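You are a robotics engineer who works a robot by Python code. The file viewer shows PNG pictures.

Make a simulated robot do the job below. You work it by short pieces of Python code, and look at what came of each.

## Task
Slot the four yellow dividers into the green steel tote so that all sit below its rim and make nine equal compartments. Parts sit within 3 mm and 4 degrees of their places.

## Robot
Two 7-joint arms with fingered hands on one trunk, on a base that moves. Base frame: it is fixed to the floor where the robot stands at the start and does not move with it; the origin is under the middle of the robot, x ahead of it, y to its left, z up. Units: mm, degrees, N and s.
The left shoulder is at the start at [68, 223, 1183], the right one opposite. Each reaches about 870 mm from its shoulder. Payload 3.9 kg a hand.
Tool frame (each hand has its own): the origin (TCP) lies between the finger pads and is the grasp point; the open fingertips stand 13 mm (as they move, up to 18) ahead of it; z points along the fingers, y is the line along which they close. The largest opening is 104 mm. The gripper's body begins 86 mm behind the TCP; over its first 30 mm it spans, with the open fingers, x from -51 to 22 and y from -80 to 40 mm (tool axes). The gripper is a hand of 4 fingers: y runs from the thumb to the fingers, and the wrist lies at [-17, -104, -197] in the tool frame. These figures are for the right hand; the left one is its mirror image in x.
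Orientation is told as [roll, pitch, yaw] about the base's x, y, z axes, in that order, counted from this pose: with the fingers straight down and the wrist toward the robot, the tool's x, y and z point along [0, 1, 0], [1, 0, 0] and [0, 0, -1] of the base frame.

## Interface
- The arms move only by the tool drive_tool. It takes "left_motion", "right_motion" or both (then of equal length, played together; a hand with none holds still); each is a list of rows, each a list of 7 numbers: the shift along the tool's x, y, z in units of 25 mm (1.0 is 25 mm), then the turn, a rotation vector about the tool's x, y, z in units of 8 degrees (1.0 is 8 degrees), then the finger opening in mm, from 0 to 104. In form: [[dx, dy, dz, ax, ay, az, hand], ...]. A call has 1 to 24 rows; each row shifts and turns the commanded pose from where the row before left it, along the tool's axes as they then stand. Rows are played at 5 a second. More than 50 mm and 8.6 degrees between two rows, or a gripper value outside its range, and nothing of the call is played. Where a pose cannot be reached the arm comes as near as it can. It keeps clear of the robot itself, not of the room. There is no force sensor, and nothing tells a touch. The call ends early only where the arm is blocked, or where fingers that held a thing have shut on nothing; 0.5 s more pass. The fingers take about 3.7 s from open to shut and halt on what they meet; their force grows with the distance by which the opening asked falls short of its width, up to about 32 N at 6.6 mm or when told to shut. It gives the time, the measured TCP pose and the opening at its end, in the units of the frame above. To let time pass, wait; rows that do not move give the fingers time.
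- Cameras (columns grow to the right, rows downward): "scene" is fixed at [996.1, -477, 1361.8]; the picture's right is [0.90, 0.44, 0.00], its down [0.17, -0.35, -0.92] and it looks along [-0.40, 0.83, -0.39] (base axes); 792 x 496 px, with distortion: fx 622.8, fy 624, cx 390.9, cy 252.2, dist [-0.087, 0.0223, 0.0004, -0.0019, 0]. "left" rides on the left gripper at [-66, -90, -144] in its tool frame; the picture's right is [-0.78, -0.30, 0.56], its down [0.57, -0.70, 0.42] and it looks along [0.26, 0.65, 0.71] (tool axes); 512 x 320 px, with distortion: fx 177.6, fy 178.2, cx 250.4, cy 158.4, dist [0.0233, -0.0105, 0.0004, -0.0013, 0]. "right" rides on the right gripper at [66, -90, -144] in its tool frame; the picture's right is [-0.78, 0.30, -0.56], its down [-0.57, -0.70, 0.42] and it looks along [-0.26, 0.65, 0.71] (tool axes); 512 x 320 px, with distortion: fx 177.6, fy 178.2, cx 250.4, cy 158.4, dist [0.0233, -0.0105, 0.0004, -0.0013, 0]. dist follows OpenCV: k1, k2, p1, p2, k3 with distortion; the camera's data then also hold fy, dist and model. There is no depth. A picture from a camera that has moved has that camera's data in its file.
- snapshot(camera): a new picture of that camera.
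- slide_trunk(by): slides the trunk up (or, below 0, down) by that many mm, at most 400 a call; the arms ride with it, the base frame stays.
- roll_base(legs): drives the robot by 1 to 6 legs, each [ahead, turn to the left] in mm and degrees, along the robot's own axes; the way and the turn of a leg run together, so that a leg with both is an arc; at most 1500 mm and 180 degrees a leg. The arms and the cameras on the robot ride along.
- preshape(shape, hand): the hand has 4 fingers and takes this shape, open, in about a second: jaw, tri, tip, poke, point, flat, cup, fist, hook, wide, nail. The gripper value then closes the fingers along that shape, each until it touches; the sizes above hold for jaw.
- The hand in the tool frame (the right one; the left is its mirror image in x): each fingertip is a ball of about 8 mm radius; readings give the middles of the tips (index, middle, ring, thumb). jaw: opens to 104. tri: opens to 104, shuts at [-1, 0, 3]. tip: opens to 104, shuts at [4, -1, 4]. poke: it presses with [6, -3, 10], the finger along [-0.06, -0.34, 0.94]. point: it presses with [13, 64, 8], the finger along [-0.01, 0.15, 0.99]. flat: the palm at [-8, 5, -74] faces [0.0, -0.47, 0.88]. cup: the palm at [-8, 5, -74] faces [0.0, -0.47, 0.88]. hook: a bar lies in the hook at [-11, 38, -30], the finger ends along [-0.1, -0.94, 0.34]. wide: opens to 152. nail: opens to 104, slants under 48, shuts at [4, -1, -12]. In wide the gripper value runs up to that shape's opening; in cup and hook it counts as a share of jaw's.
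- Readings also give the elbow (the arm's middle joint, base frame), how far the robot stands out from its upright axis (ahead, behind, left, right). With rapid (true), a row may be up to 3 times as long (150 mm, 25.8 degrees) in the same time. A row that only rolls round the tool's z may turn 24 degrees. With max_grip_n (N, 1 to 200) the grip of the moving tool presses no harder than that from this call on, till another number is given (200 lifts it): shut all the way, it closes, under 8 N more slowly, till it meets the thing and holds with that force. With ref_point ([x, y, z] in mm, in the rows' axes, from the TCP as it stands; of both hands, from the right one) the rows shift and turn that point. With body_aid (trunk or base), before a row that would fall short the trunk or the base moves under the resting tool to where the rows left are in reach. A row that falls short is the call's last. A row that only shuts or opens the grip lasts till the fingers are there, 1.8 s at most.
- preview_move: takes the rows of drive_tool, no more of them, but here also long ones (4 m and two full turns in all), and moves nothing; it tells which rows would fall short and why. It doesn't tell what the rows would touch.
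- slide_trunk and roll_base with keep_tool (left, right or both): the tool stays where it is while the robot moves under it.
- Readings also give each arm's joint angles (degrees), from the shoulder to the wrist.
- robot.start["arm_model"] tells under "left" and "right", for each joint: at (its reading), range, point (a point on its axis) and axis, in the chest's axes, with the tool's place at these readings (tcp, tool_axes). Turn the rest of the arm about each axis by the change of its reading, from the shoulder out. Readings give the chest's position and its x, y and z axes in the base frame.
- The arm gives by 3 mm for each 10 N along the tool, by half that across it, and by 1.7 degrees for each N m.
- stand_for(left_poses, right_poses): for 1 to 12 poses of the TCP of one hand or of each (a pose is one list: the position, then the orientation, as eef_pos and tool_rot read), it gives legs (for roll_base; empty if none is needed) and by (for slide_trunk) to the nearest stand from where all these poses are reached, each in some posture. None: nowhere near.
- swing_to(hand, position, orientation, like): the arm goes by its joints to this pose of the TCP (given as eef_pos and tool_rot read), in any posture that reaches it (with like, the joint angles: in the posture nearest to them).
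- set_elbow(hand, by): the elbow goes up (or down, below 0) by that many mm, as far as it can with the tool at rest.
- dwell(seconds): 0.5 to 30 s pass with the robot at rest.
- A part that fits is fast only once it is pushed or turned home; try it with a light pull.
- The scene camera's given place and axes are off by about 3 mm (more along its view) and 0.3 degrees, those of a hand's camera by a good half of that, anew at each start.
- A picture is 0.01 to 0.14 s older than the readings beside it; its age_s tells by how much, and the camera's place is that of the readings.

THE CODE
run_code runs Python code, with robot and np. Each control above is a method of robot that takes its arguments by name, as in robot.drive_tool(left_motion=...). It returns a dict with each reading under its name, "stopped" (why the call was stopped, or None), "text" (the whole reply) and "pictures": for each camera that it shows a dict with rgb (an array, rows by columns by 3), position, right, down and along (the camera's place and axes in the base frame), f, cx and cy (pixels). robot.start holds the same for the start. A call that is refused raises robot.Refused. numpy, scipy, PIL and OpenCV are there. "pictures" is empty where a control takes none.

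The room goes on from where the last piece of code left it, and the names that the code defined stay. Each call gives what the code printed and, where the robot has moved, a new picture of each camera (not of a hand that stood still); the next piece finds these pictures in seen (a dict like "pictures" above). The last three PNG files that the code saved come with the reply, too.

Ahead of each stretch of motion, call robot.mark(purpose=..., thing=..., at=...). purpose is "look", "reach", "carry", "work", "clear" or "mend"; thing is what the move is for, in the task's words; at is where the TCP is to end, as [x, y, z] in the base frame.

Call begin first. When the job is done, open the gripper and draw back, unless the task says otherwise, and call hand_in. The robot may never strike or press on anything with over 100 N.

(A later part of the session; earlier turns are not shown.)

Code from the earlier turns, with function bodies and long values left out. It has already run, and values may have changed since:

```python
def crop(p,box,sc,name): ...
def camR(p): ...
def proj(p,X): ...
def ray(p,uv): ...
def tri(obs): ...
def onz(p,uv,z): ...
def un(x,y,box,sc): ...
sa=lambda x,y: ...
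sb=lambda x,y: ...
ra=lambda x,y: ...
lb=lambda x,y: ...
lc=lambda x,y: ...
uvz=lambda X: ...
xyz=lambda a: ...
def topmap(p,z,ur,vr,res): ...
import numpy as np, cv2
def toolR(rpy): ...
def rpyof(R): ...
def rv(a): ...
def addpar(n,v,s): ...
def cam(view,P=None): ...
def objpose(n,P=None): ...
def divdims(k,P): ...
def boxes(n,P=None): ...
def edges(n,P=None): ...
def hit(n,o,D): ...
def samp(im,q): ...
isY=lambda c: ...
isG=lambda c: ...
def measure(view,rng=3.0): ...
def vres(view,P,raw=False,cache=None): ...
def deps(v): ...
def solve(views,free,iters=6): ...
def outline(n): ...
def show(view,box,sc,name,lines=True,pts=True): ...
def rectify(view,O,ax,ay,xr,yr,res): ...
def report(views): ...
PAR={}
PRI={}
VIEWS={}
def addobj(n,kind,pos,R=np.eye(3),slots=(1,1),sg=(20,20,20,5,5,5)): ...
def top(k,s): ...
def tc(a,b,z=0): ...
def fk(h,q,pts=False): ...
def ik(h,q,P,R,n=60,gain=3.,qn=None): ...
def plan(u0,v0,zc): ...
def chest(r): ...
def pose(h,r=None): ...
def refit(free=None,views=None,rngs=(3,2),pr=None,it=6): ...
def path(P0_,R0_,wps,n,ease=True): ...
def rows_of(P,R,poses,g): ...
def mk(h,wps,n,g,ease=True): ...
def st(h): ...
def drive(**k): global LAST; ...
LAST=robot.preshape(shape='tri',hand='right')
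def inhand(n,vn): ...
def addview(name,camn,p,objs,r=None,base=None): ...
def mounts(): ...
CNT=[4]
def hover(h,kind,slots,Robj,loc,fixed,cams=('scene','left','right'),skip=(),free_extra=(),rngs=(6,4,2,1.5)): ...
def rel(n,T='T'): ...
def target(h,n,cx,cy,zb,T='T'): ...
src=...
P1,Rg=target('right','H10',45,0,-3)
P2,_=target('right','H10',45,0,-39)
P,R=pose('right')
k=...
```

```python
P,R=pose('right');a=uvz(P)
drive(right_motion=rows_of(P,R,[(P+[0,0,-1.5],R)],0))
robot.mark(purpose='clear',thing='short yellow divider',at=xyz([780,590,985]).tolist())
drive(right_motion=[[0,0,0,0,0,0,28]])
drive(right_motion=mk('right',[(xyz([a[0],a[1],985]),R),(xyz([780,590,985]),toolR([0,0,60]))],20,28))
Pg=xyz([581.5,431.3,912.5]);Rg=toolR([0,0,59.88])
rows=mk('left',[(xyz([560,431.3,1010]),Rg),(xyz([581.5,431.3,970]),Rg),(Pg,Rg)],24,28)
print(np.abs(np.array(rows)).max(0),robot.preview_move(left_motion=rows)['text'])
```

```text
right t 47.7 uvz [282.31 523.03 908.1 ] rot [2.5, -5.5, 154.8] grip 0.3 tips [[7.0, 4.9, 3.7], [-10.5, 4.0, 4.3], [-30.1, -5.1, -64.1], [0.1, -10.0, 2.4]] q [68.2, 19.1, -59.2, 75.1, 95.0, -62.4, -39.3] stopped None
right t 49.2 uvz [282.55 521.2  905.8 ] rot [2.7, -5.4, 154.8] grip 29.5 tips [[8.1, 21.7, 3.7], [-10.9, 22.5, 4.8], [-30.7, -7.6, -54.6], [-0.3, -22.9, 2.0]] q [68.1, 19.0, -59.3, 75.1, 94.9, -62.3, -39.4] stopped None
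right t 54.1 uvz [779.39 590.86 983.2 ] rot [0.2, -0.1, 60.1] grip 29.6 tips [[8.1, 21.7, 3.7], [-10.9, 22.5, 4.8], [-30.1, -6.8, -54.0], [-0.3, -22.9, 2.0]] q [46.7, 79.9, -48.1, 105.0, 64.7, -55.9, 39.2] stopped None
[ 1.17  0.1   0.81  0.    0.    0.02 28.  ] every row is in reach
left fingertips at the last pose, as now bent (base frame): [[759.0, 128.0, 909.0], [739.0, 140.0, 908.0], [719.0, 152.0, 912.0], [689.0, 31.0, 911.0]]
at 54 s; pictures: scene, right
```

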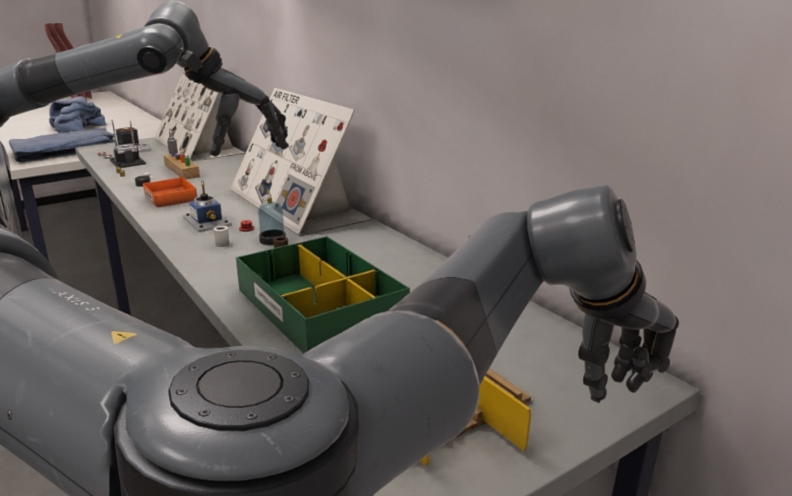

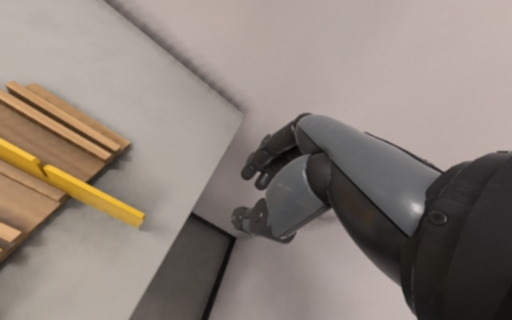

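```python
src=src.replace("((-L/2,-W/2,-H),(L/2,W/2,-H+t))]","((-L/2,-W/2,-H),(L/2,W/2,-H+.1))]").replace("ok&=~(hh<dist) if","ok&=~(hh<dist-12) if");exec(src)
addobj('B','S',[285,522.4,893],R=rv([0,0,90]),slots=(1,-1),sg=(2,.5,3,2,2,1))
for c in('left','scene'): addview(c+'13',c,robot.snapshot(camera=c)['pictures'][c],['T2','A','B'],LAST)
CNT[0]=14
refit(free=['T2','A','B','nz_left13'],views=['left13','scene13']);rel('A','T2');rel('B','T2')
show(VIEWS['left13'],(270,0,512,260),4,'b.png',lines=False,pts=False)
robot.mark(purpose='reach',thing='short yellow divider',at=Pg.tolist())
LAST=robot.preshape(shape='tri',hand='left')
drive(left_motion=mk('left',[(xyz([560,431.3,1010]),Rg),(xyz([581.5,431.3,970]),Rg),(Pg,Rg)],24,28))
```

```text
T2 [239.41 522.37 924.97   0.    -0.    -0.21] [0.29 0.15 0.05 0.01 0.01 0.07]
A [240.4  551.58 893.54  -0.03   0.03  -0.18] [0.5  0.44 0.55 0.16 0.31 0.21]
B [284.59 522.4  893.98   0.04   0.05  -0.13] [0.26 0.5  0.17 0.1  0.15 0.1 ]
left13 {'T2': (151, 0.09), 'A': (95, 0.06), 'B': (57, 0.04)}
scene13 {'T2': (114, 0.09), 'A': (26, 0.06), 'B': (21, 0.06)}
bot- [-133.37   29.12  -61.17]
bot+ [135.1   29.27 -61.31]
top- [-133.34   29.16   -1.56]
top+ [135.13  29.31  -1.69]
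bot- [ 45.27 -88.98 -60.85]
bot+ [ 45.03  89.4  -60.74]
top- [ 45.32 -89.02  -1.24]
top+ [45.09 89.36 -1.13]
left t 60.6 uvz [582.11 429.96 912.  ] rot [0.0, 0.0, 59.8] grip 28.0 tips [[-9.0, 21.4, 3.7], [11.5, 21.8, 4.1], [29.8, -7.4, -54.1], [-0.4, -22.9, 3.2]] q [73.3, 17.1, -82.0, 105.7, 36.3, -95.5, 105.5] stopped None
at 61 s; pictures: scene, left, b.png
```

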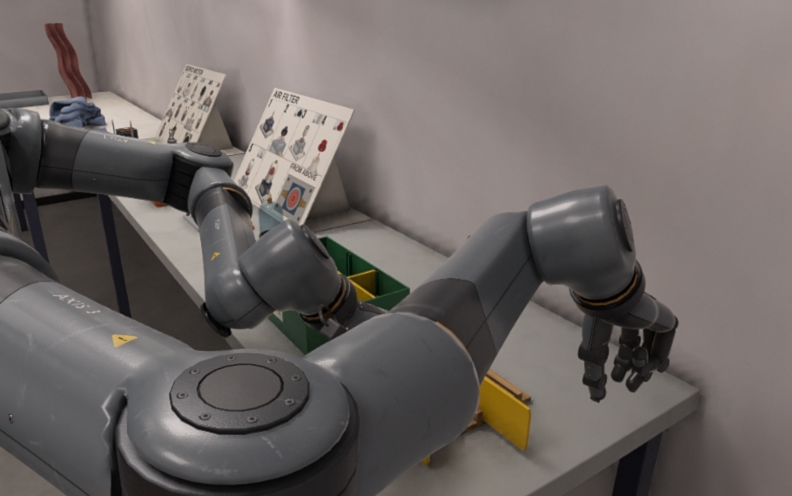

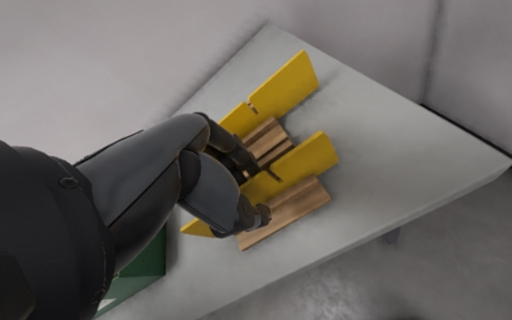

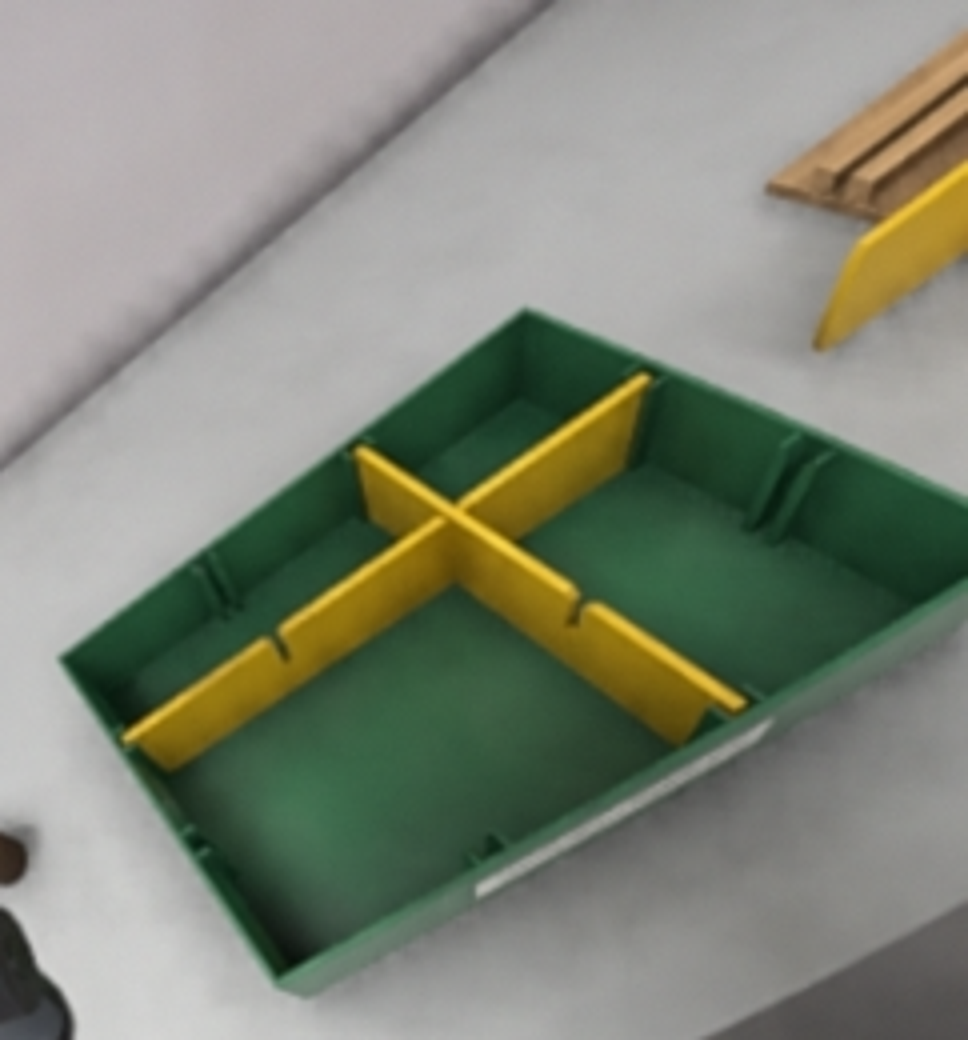

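```python
addview('left14','left',seen['left'],['T2','S1','L3'],LAST);CNT[0]=15
refit(free=['nz_left14'],views=['left14']);print(inhand('S1','left14'))
print('sign',uvz(onz(cam(VIEWS['scene0']),(299,232),859)),uvz(tri([(cam(VIEWS['scene0']),(354,109)),(cam(VIEWS['right9']),(418,98))])[0]),'bottle',uvz(tri([(cam(VIEWS['scene0']),(270,193)),(cam(VIEWS['right9']),(298,91))])[0]))
P,R=pose('left');a=uvz(P);Rg=toolR([-1.5,-4.5,-31])
rows=mk('left',[(xyz([a[0],a[1],1010]),R),(xyz([215,520,1005]),Rg),(xyz([195,522.5,983]),Rg)],24,0)
print(np.abs(np.array(rows)).max(0),robot.preview_move(left_motion=rows)['text'])
show(VIEWS['left14'],(80,20,400,320),4,'a.png')
```

```text
left14 {'T2': (19, 0.37), 'S1': (69, 0.09), 'L3': (72, 0.09)}
(array([[-1.,  0., -0.],
       [ 0.,  1., -0.],
       [ 0., -0., -1.]]), array([ 1.47,  2.92, 12.81]))
sign [-102.66  654.    859.  ] [ -84.9   794.21 1124.31] bottle [-84.2  584.02 963.77]
[1.   0.74 0.75 0.02 0.04 0.77 0.  ] every row is in reach
left fingertips at the last pose, as now bent (base frame): [[444.0, 337.0, 981.0], [454.0, 354.0, 981.0], [436.0, 388.0, 1036.0], [410.0, 367.0, 979.0]]
at 61 s; pictures: scene, a.png
```

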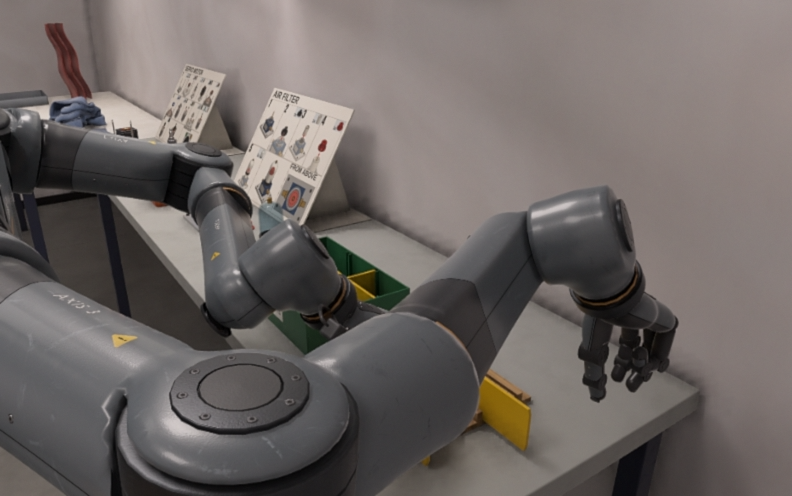

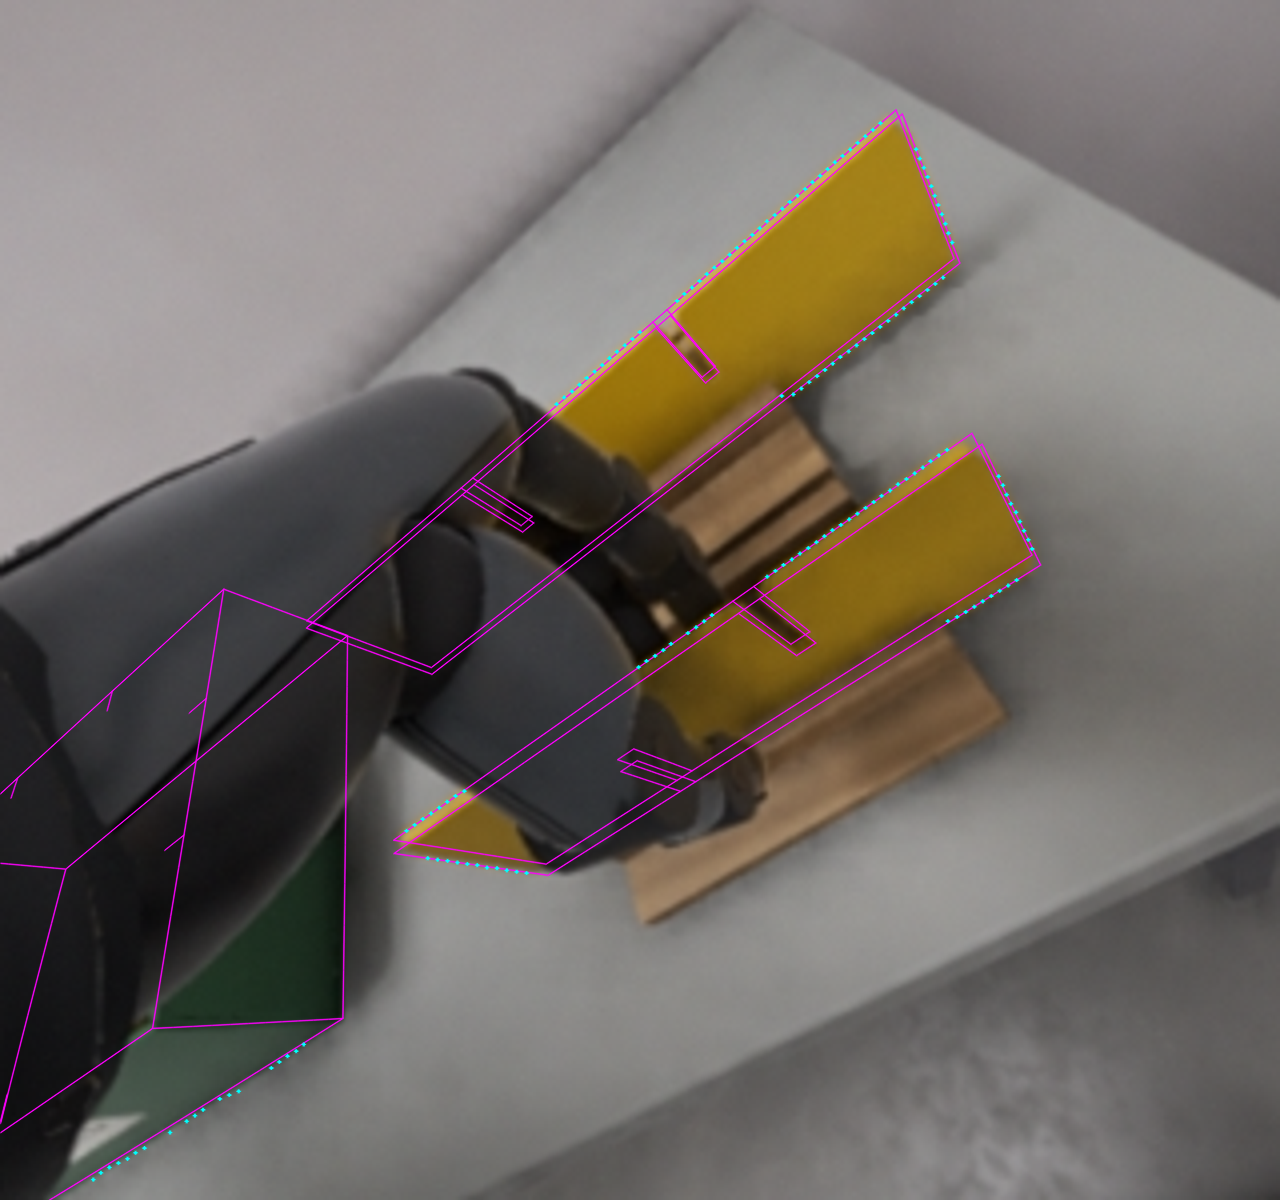

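```python
drive(left_motion=[[0,0.08,0,0,0,0,28],[0,0,0,0,0,0,0],[0,0,0,0,0,0,0]],max_grip_n=20)
if LAST['left_grip_width']<5:
    robot.mark(purpose='carry',thing='short yellow divider',at=xyz([195,522.5,907]).tolist())
    P,R=pose('left');a=uvz(P)
    drive(left_motion=mk('left',[(xyz([a[0],a[1],1010]),R),(xyz([215,520,1005]),Rg),(xyz([195,522.5,983]),Rg)],24,0))
    n,k=hover('left','S',(-1,1),rv([0,0,-90]),[1.5,-1,13],['T2','A','B'],cams=('scene','left'))
    print(inhand(n,'left%d'%k))
    show(VIEWS['left%d'%k],(140,40,490,320),4,'a.png');show(VIEWS['scene%d'%k],(210,180,430,370),5,'c.png')
```

```text
left t 62.9 uvz [582.26 434.09 913.  ] rot [-0.1, 0.0, 59.8] grip 0.9 tips [[-7.5, 5.5, 4.1], [11.5, 4.5, 3.3], [30.1, -6.3, -61.2], [-0.6, -10.0, 2.0]] q [73.3, 17.2, -81.9, 105.4, 36.3, -95.2, 105.3] stopped None
left t 68.3 uvz [195.07 520.12 983.4 ] rot [-1.4, -4.4, -30.9] grip 0.2 tips [[-7.5, 5.5, 4.1], [10.9, 6.6, 3.3], [29.9, -4.6, -65.0], [-0.6, -10.0, 2.0]] q [51.8, 77.3, -44.5, 98.8, 124.3, -73.0, -59.9] stopped None
H15 [193.74 523.79 967.64  -0.81  -2.14  -2.08] [0.13 0.11 0.09 0.07 0.12 0.07]
nz_left15 [ 0.96  2.33 -1.77 -0.43  0.03 -0.21] [0.12 0.14 0.1  0.06 0.06 0.05]
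scene15 {'H15': (63, 0.31), 'T2': (84, 0.14), 'A': (17, 0.11), 'B': (21, 0.06)}
left15 {'H15': (77, 0.09), 'T2': (138, 0.15), 'A': (70, 0.09), 'B': (20, 0.18)}
bot- [-41.64  89.95  11.68]
bot+ [-47.51 -88.32  14.09]
top- [-43.85  90.83  71.25]
top+ [-49.72 -87.44  73.66]
(array([[-1.  , -0.02, -0.02],
       [-0.02,  1.  ,  0.04],
       [ 0.02,  0.04, -1.  ]]), array([ 1.59, -2.14, 13.82]))
at 68 s; pictures: scene, left, a.png, c.png
```

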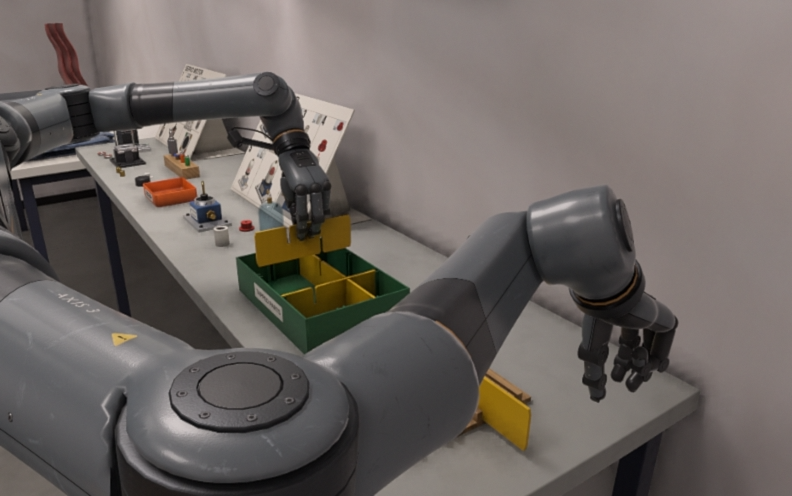

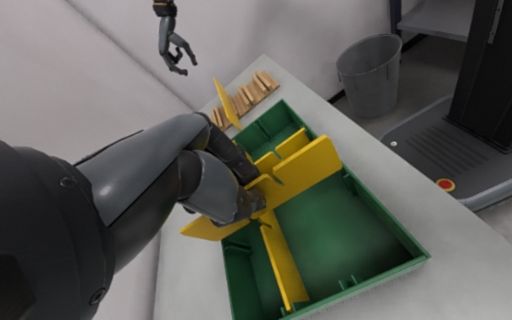

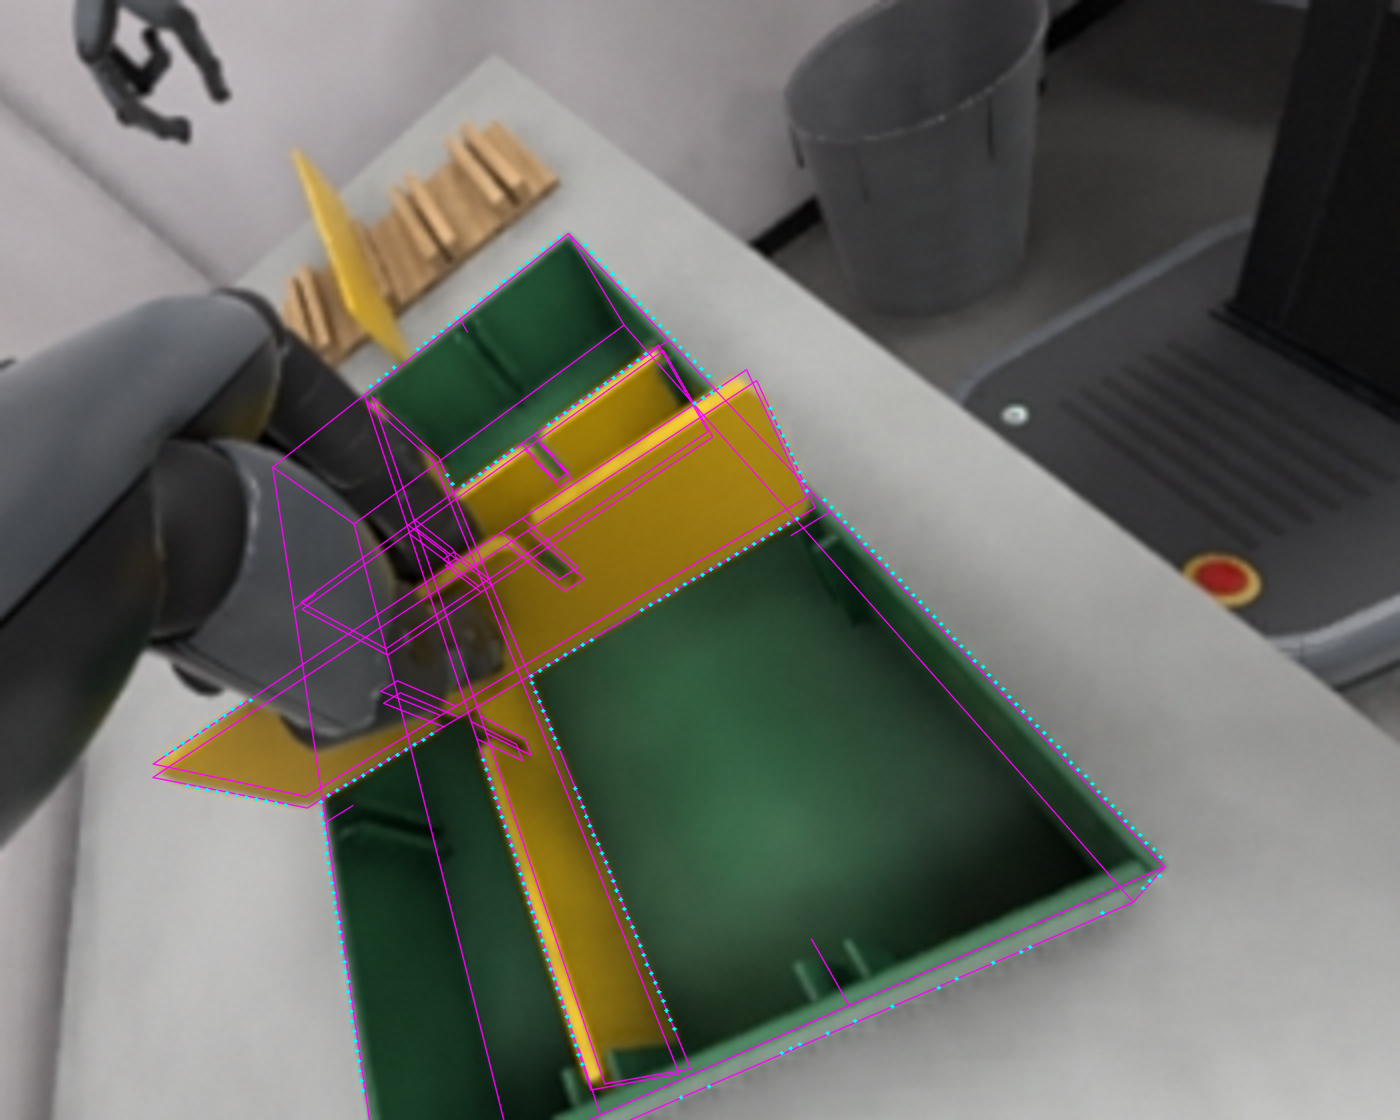

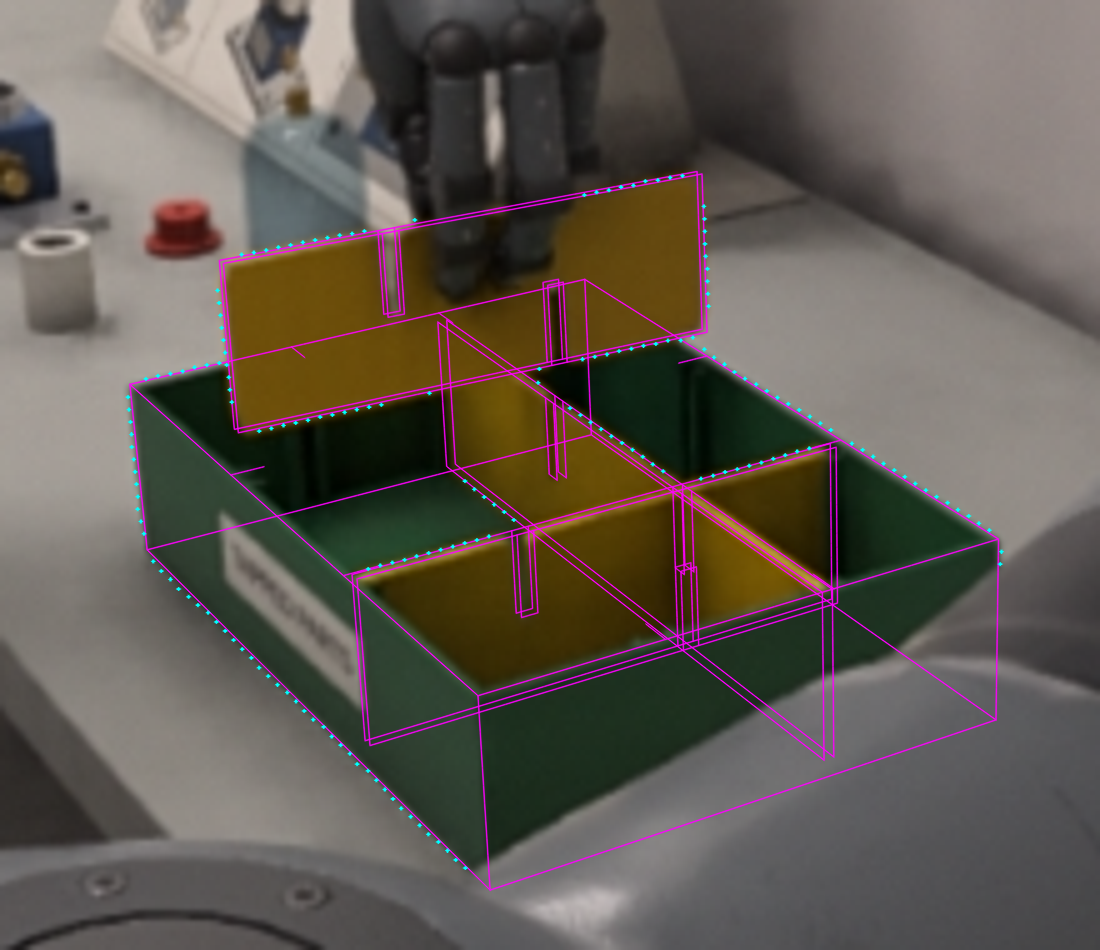

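```python
PRI['T2']=(PAR['T2'].copy(),np.array([5,5,5,.01,.01,1]));PRI['A']=(np.array([239.5,552.3,893,0,0,-.2]),np.array([.5,2,3,2,2,1]))
refit(rngs=(2,1.5),pr=['cam_left','cam_right','div','tote','T','T2','A','B','H15','nz_left15','nz_left14']);rel('H15','T2');loc=inhand('H15','left15')[1];print(loc)
P1,Rg=target('left','H15',-45,0,6,'T2');P2,_=target('left','H15',-45,0,0.5,'T2')
P,R=pose('left')
drive(left_motion=rows_of(P,R,path(P,R,[(P1,Rg)],3,False)+path(P1,Rg,[(P2,Rg)],2,False),0))
n,k=hover('left','S',(-1,1),rv([0,0,-90]),loc,['T2','A','B'],cams=('scene','left'))
show(VIEWS['left%d'%k],(140,40,490,320),4,'a.png',lines=False)
```

```text
cam_left [ 0.06  2.57 -1.98 -0.07 -0.11  0.12] [0.65 0.57 0.77 0.06 0.06 0.05]
cam_right [-0.77  0.94  1.51 -0.2   0.15 -0.02] [0.61 0.53 0.68 0.05 0.05 0.05]
div [268.46 178.61  59.8    3.6   90.    60.  ] [0.25 0.19 0.11 0.06 0.01 0.01]
tote [275.32 184.86  65.37] [0.24 0.19 0.29]
T [239.67 521.29 925.53   0.    -0.    -0.07] [0.32 0.32 0.91 0.01 0.01 0.06]
T2 [238.15 522.21 924.98   0.    -0.    -0.05] [0.37 0.34 0.92 0.01 0.01 0.07]
A [239.5  552.03 893.07   0.07   0.11   0.02] [0.5  0.35 0.94 0.08 0.14 0.09]
B [283.22 522.4  893.94   0.04  -0.23  -0.03] [0.37 0.5  0.92 0.08 0.15 0.1 ]
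H15 [192.3  523.66 967.79  -0.76  -2.26  -1.95] [0.4  0.35 0.91 0.08 0.13 0.1 ]
nz_left15 [ 0.43  1.54 -1.51 -0.27 -0.01 -0.08] [0.5  0.52 0.35 0.07 0.08 0.06]
nz_left14 [-0.23 -1.47 -0.56 -0.13  0.12 -0.  ] [0.48 0.51 0.41 0.08 0.07 0.06]
scene13 {'T2': (114, 0.1), 'A': (26, 0.06), 'B': (21, 0.05)}
left14 {'T2': (8, 0.43), 'S1': (68, 0.08), 'L3': (71, 0.07)}
scene15 {'H15': (62, 0.23), 'T2': (83, 0.15), 'A': (18, 0.13), 'B': (21, 0.06)}
left15 {'H15': (76, 0.09), 'T2': (137, 0.1), 'A': (71, 0.13), 'B': (20, 0.09)}
bot- [-41.7   90.24  11.8 ]
bot+ [-47.66 -88.26  14.07]
top- [-44.04  91.08  71.55]
top+ [-50.   -87.42  73.82]
[ 2.34 -3.52 13.81]
left t 69.6 uvz [196.54 518.77 971.5 ] rot [-0.6, -2.5, -29.2] grip 0.2 tips [[-7.5, 5.5, 4.1], [10.9, 6.6, 3.3], [29.9, -4.6, -65.0], [-0.6, -10.0, 2.0]] q [51.1, 77.7, -45.6, 101.2, 121.2, -70.1, -57.6] stopped None
H16 [193.28 523.71 955.36   0.24  -0.31  -0.17] [0.1  0.09 0.08 0.07 0.11 0.06]
nz_left16 [-0.12  0.24 -2.56 -0.23  0.14 -0.1 ] [0.09 0.1  0.09 0.05 0.06 0.04]
scene16 {'H16': (59, 0.17), 'T2': (82, 0.15), 'A': (17, 0.11), 'B': (21, 0.05)}
left16 {'H16': (74, 0.07), 'T2': (187, 0.17), 'A': (72, 0.12), 'B': (21, 0.04)}
bot- [-44.52  90.89   0.85]
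bot+ [-44.89 -87.72   0.12]
top- [-44.85  90.65  60.65]
top+ [-45.21 -87.97  59.92]
at 70 s; pictures: scene, left, a.png
```

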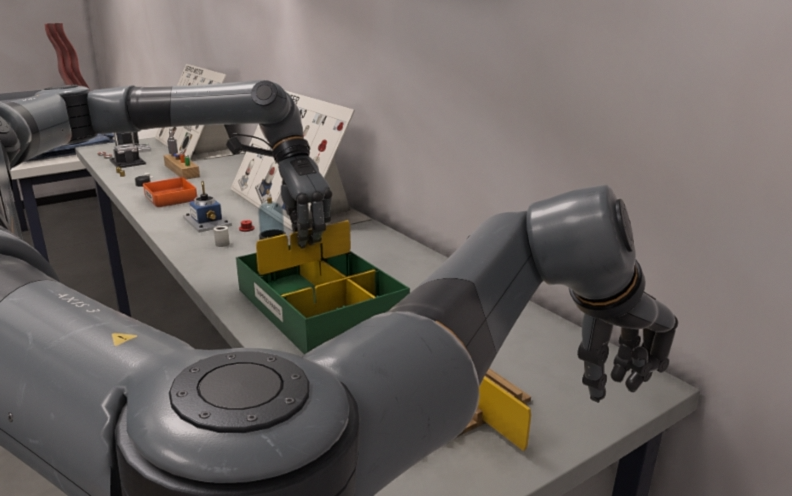

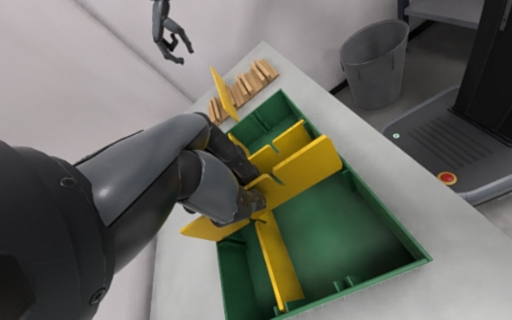

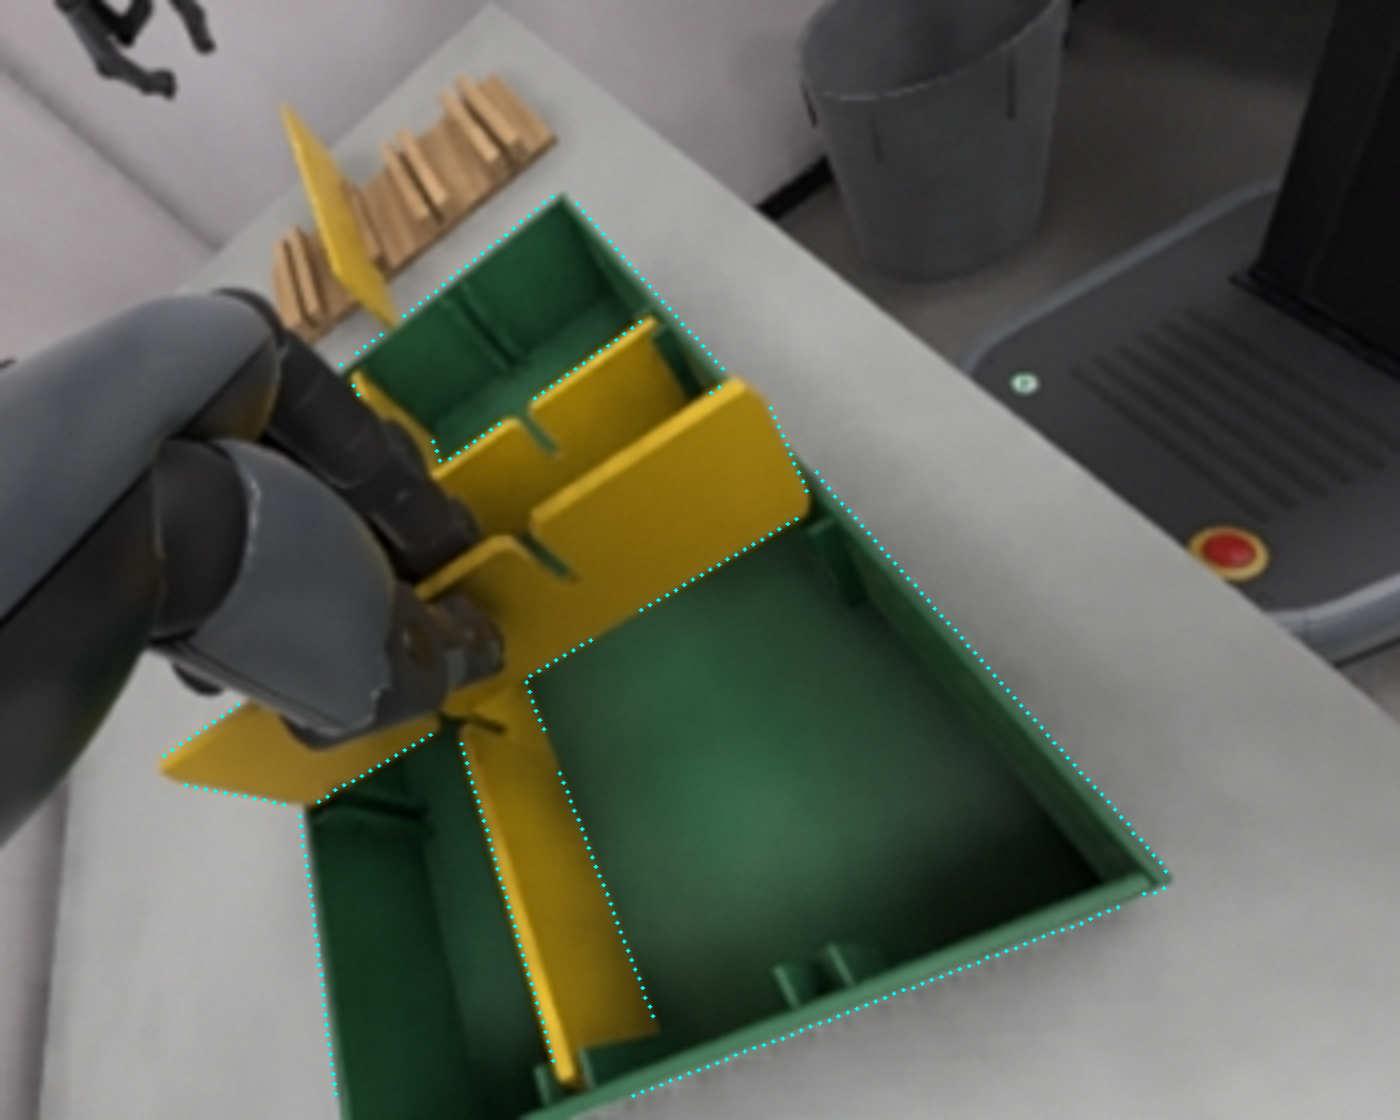

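```python
P1,Rg=target('left','H16',-45,0,-1.5,'T2');P2,_=target('left','H16',-45,0,-39,'T2')
P,R=pose('left')
drive(left_motion=rows_of(P,R,path(P,R,[(P1,Rg)],1,False)+path(P1,Rg,[(P2,Rg)],9),0))
n,k=hover('left','S',(-1,1),rv([0,0,-90]),loc,['T2','A','B'],cams=('scene','left'),rngs=(3,2,1.5))
show(VIEWS['left%d'%k],(140,40,490,320),4,'a.png',lines=False)
```

```text
left t 71.9 uvz [196.98 517.41 931.8 ] rot [-0.7, -1.8, -29.2] grip 1.0 tips [[-7.5, 5.5, 4.1], [10.7, 4.8, 3.0], [29.9, -4.6, -65.0], [-0.6, -10.0, 2.0]] q [48.1, 75.9, -47.2, 100.9, 118.3, -67.4, -59.2] stopped None
H17 [192.63 521.78 916.76  -0.14  -0.34  -0.13] [0.09 0.11 0.09 0.09 0.1  0.08]
nz_left17 [-0.23  1.14 -1.07 -0.15  0.15 -0.06] [0.08 0.08 0.07 0.05 0.06 0.04]
scene17 {'H17': (30, 0.16), 'T2': (94, 0.13), 'B': (21, 0.06)}
left17 {'H17': (82, 0.08), 'T2': (206, 0.16), 'A': (64, 0.11), 'B': (42, 0.08)}
bot- [-45.21  88.76 -38.34]
bot+ [-45.48 -89.85 -37.88]
top- [-45.56  88.91  21.46]
top+ [-45.83 -89.7   21.91]
at 72 s; pictures: scene, left, a.png
```

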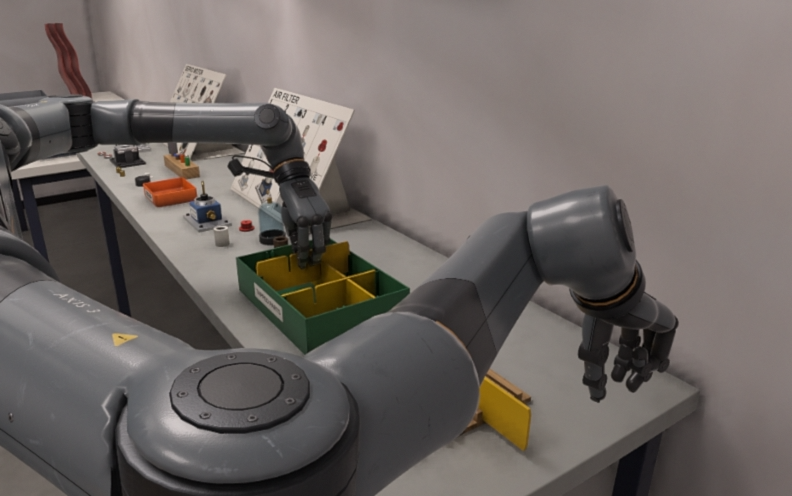

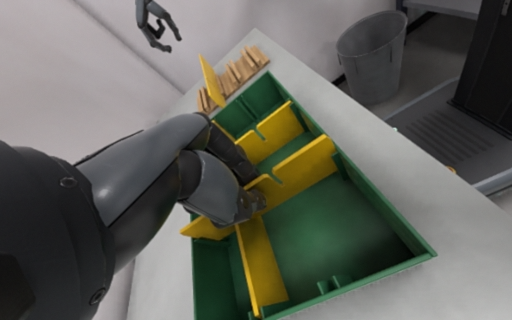

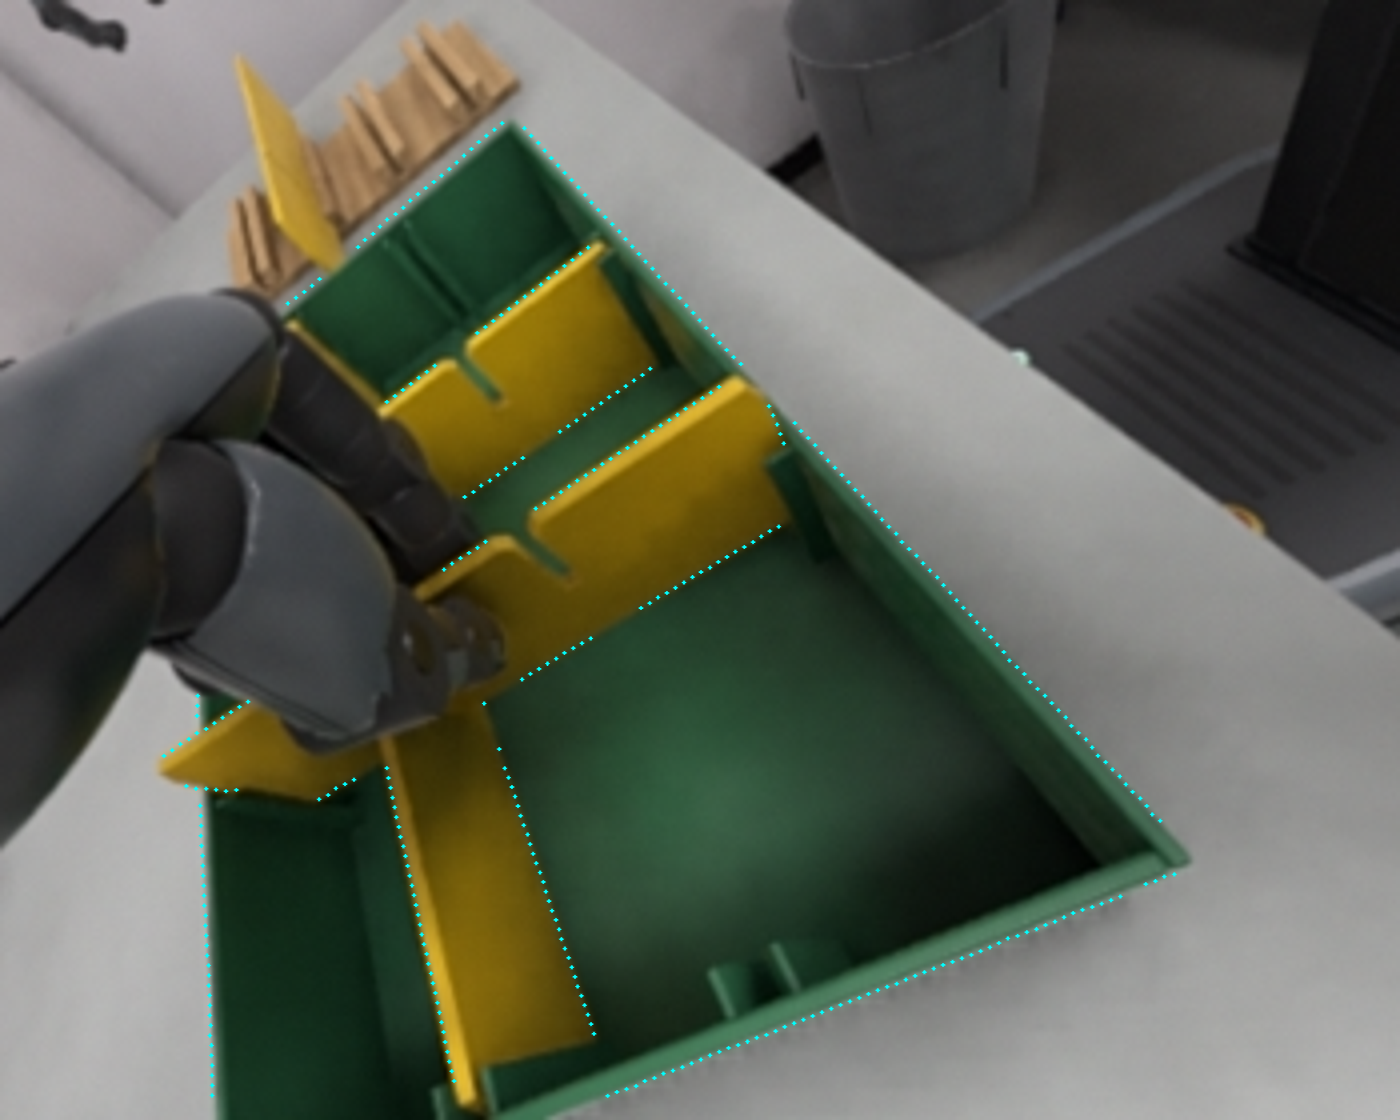

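```python
P,R=pose('left')
drive(left_motion=mk('left',[(P+xyz([.4,.4,-24.5]),R)],6,0))
n,k=hover('left','S',(-1,1),rv([0,0,-90]),loc,['T2','A','B'],cams=('scene','left'),rngs=(3,2,1.5))
show(VIEWS['left%d'%k],(140,20,490,320),4,'a.png',lines=False,pts=False)
addobj('L3b','L',PAR['L3'][:3],sg=(5,5,.1,1,.02,2))
addview('right19','right',robot.snapshot(camera='right')['pictures']['right'],['L3b'],LAST);addview('scene19','scene',VIEWS['scene%d'%k]['p'],['L3b']);CNT[0]=20
refit(free=['L3b','nz_right19'],views=['right19','scene19']);print(PAR['L3'])
```

```text
left t 73.5 uvz [195.77 517.52 908.4 ] rot [-0.9, -1.9, -28.7] grip 1.1 tips [[-7.5, 5.5, 4.1], [11.2, 5.3, 2.8], [29.9, -4.6, -65.0], [-0.6, -10.0, 2.0]] q [47.5, 74.7, -49.6, 99.8, 117.4, -65.0, -60.6] stopped None
H18 [192.55 519.57 893.88  -0.    -0.42  -0.08] [0.09 5.   0.09 0.09 0.12 0.08]
nz_left18 [ 0.28  1.02 -1.08 -0.25  0.16 -0.07] [0.05 0.08 0.05 0.04 0.06 0.04]
scene18 {'H18': (18, 0.06), 'T2': (98, 0.14), 'B': (10, 0.07)}
left18 {'H18': (54, 0.07), 'T2': (211, 0.16), 'A': (56, 0.1), 'B': (45, 0.07)}
bot- [-45.32  86.62 -61.  ]
bot+ [-45.42 -91.99 -60.99]
top- [-45.76  86.63  -1.21]
top+ [-45.86 -91.99  -1.2 ]
L3b [577.57 540.89 897.89   0.22   0.    -0.2 ] [0.19 0.27 0.1  0.13 0.02 0.12]
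right19 {'L3b': (90, 0.06)}
scene19 {'L3b': (38, 0.09)}
[580.38 540.82 897.87   0.13   0.01  -0.07]
at 73 s; pictures: scene, left, a.png
```

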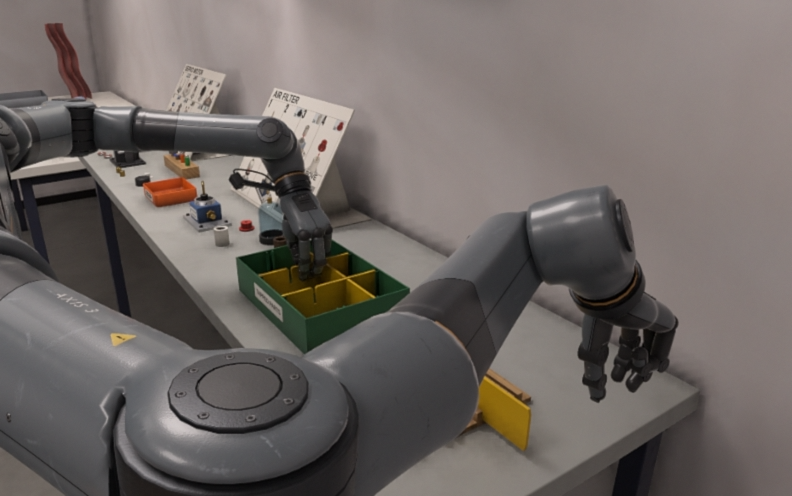

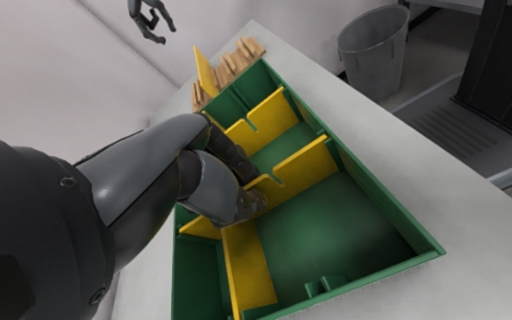

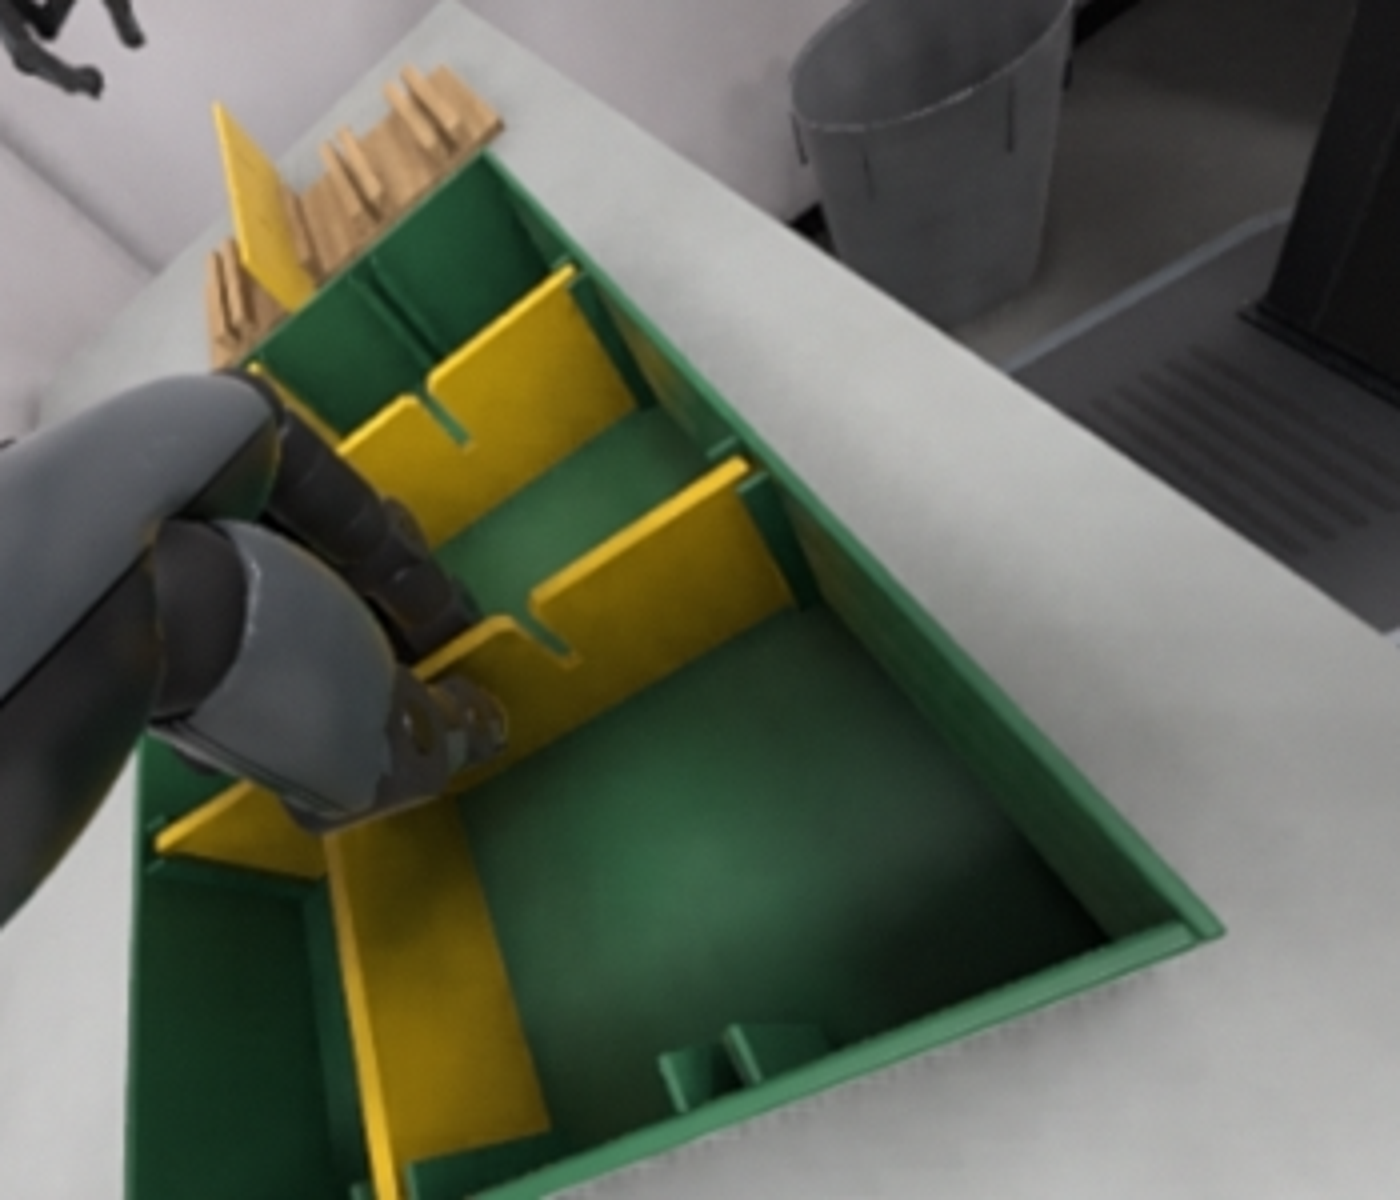

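```python
RR=toolR([90,0,60]);RL=toolR([-90,0,60])
def prev(gap,dz,u=420,v=540,z=1130):
    Pr,Rr=pose('right');Pl,Rl=pose('left');a=uvz(Pl)
    r_=rows_of(Pr,Rr,[(xyz([579,541,1000]),toolR([0,0,60])),(xyz([u+18,v,z+dz]),RR),(xyz([u+18,v,z+dz]),RR),(xyz([u+18,v,z+dz]),RR)],0)
    l_=rows_of(Pl,Rl,[(xyz([a[0],a[1],1000]),Rl),(xyz([u-130,v,z]),RL),(xyz([u-60,v,z]),RL),(xyz([u+18-gap,v,z]),RL)],28)
    print(gap,dz,robot.preview_move(left_motion=l_,right_motion=r_)['text'])
prev(33,0);prev(33,25);prev(10,0)
```

```text
33 0 every row is in reach
left fingertips at the last pose, as now bent (base frame): [[627.0, 267.0, 1135.0], [626.0, 269.0, 1117.0], [562.0, 294.0, 1098.0], [617.0, 255.0, 1128.0]]
right fingertips at the last pose, as now bent (base frame): [[657.0, 270.0, 1140.0], [657.0, 270.0, 1120.0], [693.0, 216.0, 1100.0], [636.0, 230.0, 1131.0]]
33 25 every row is in reach
left fingertips at the last pose, as now bent (base frame): [[627.0, 267.0, 1135.0], [626.0, 269.0, 1117.0], [562.0, 294.0, 1098.0], [617.0, 255.0, 1128.0]]
right fingertips at the last pose, as now bent (base frame): [[657.0, 270.0, 1165.0], [657.0, 270.0, 1145.0], [693.0, 216.0, 1125.0], [636.0, 230.0, 1156.0]]
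10 0 every row is in reach
left fingertips at the last pose, as now bent (base frame): [[647.0, 256.0, 1135.0], [646.0, 257.0, 1117.0], [582.0, 283.0, 1098.0], [637.0, 244.0, 1128.0]]
right fingertips at the last pose, as now bent (base frame): [[657.0, 270.0, 1140.0], [657.0, 270.0, 1120.0], [693.0, 216.0, 1100.0], [636.0, 230.0, 1131.0]]
at 73 s; pictures: scene
```

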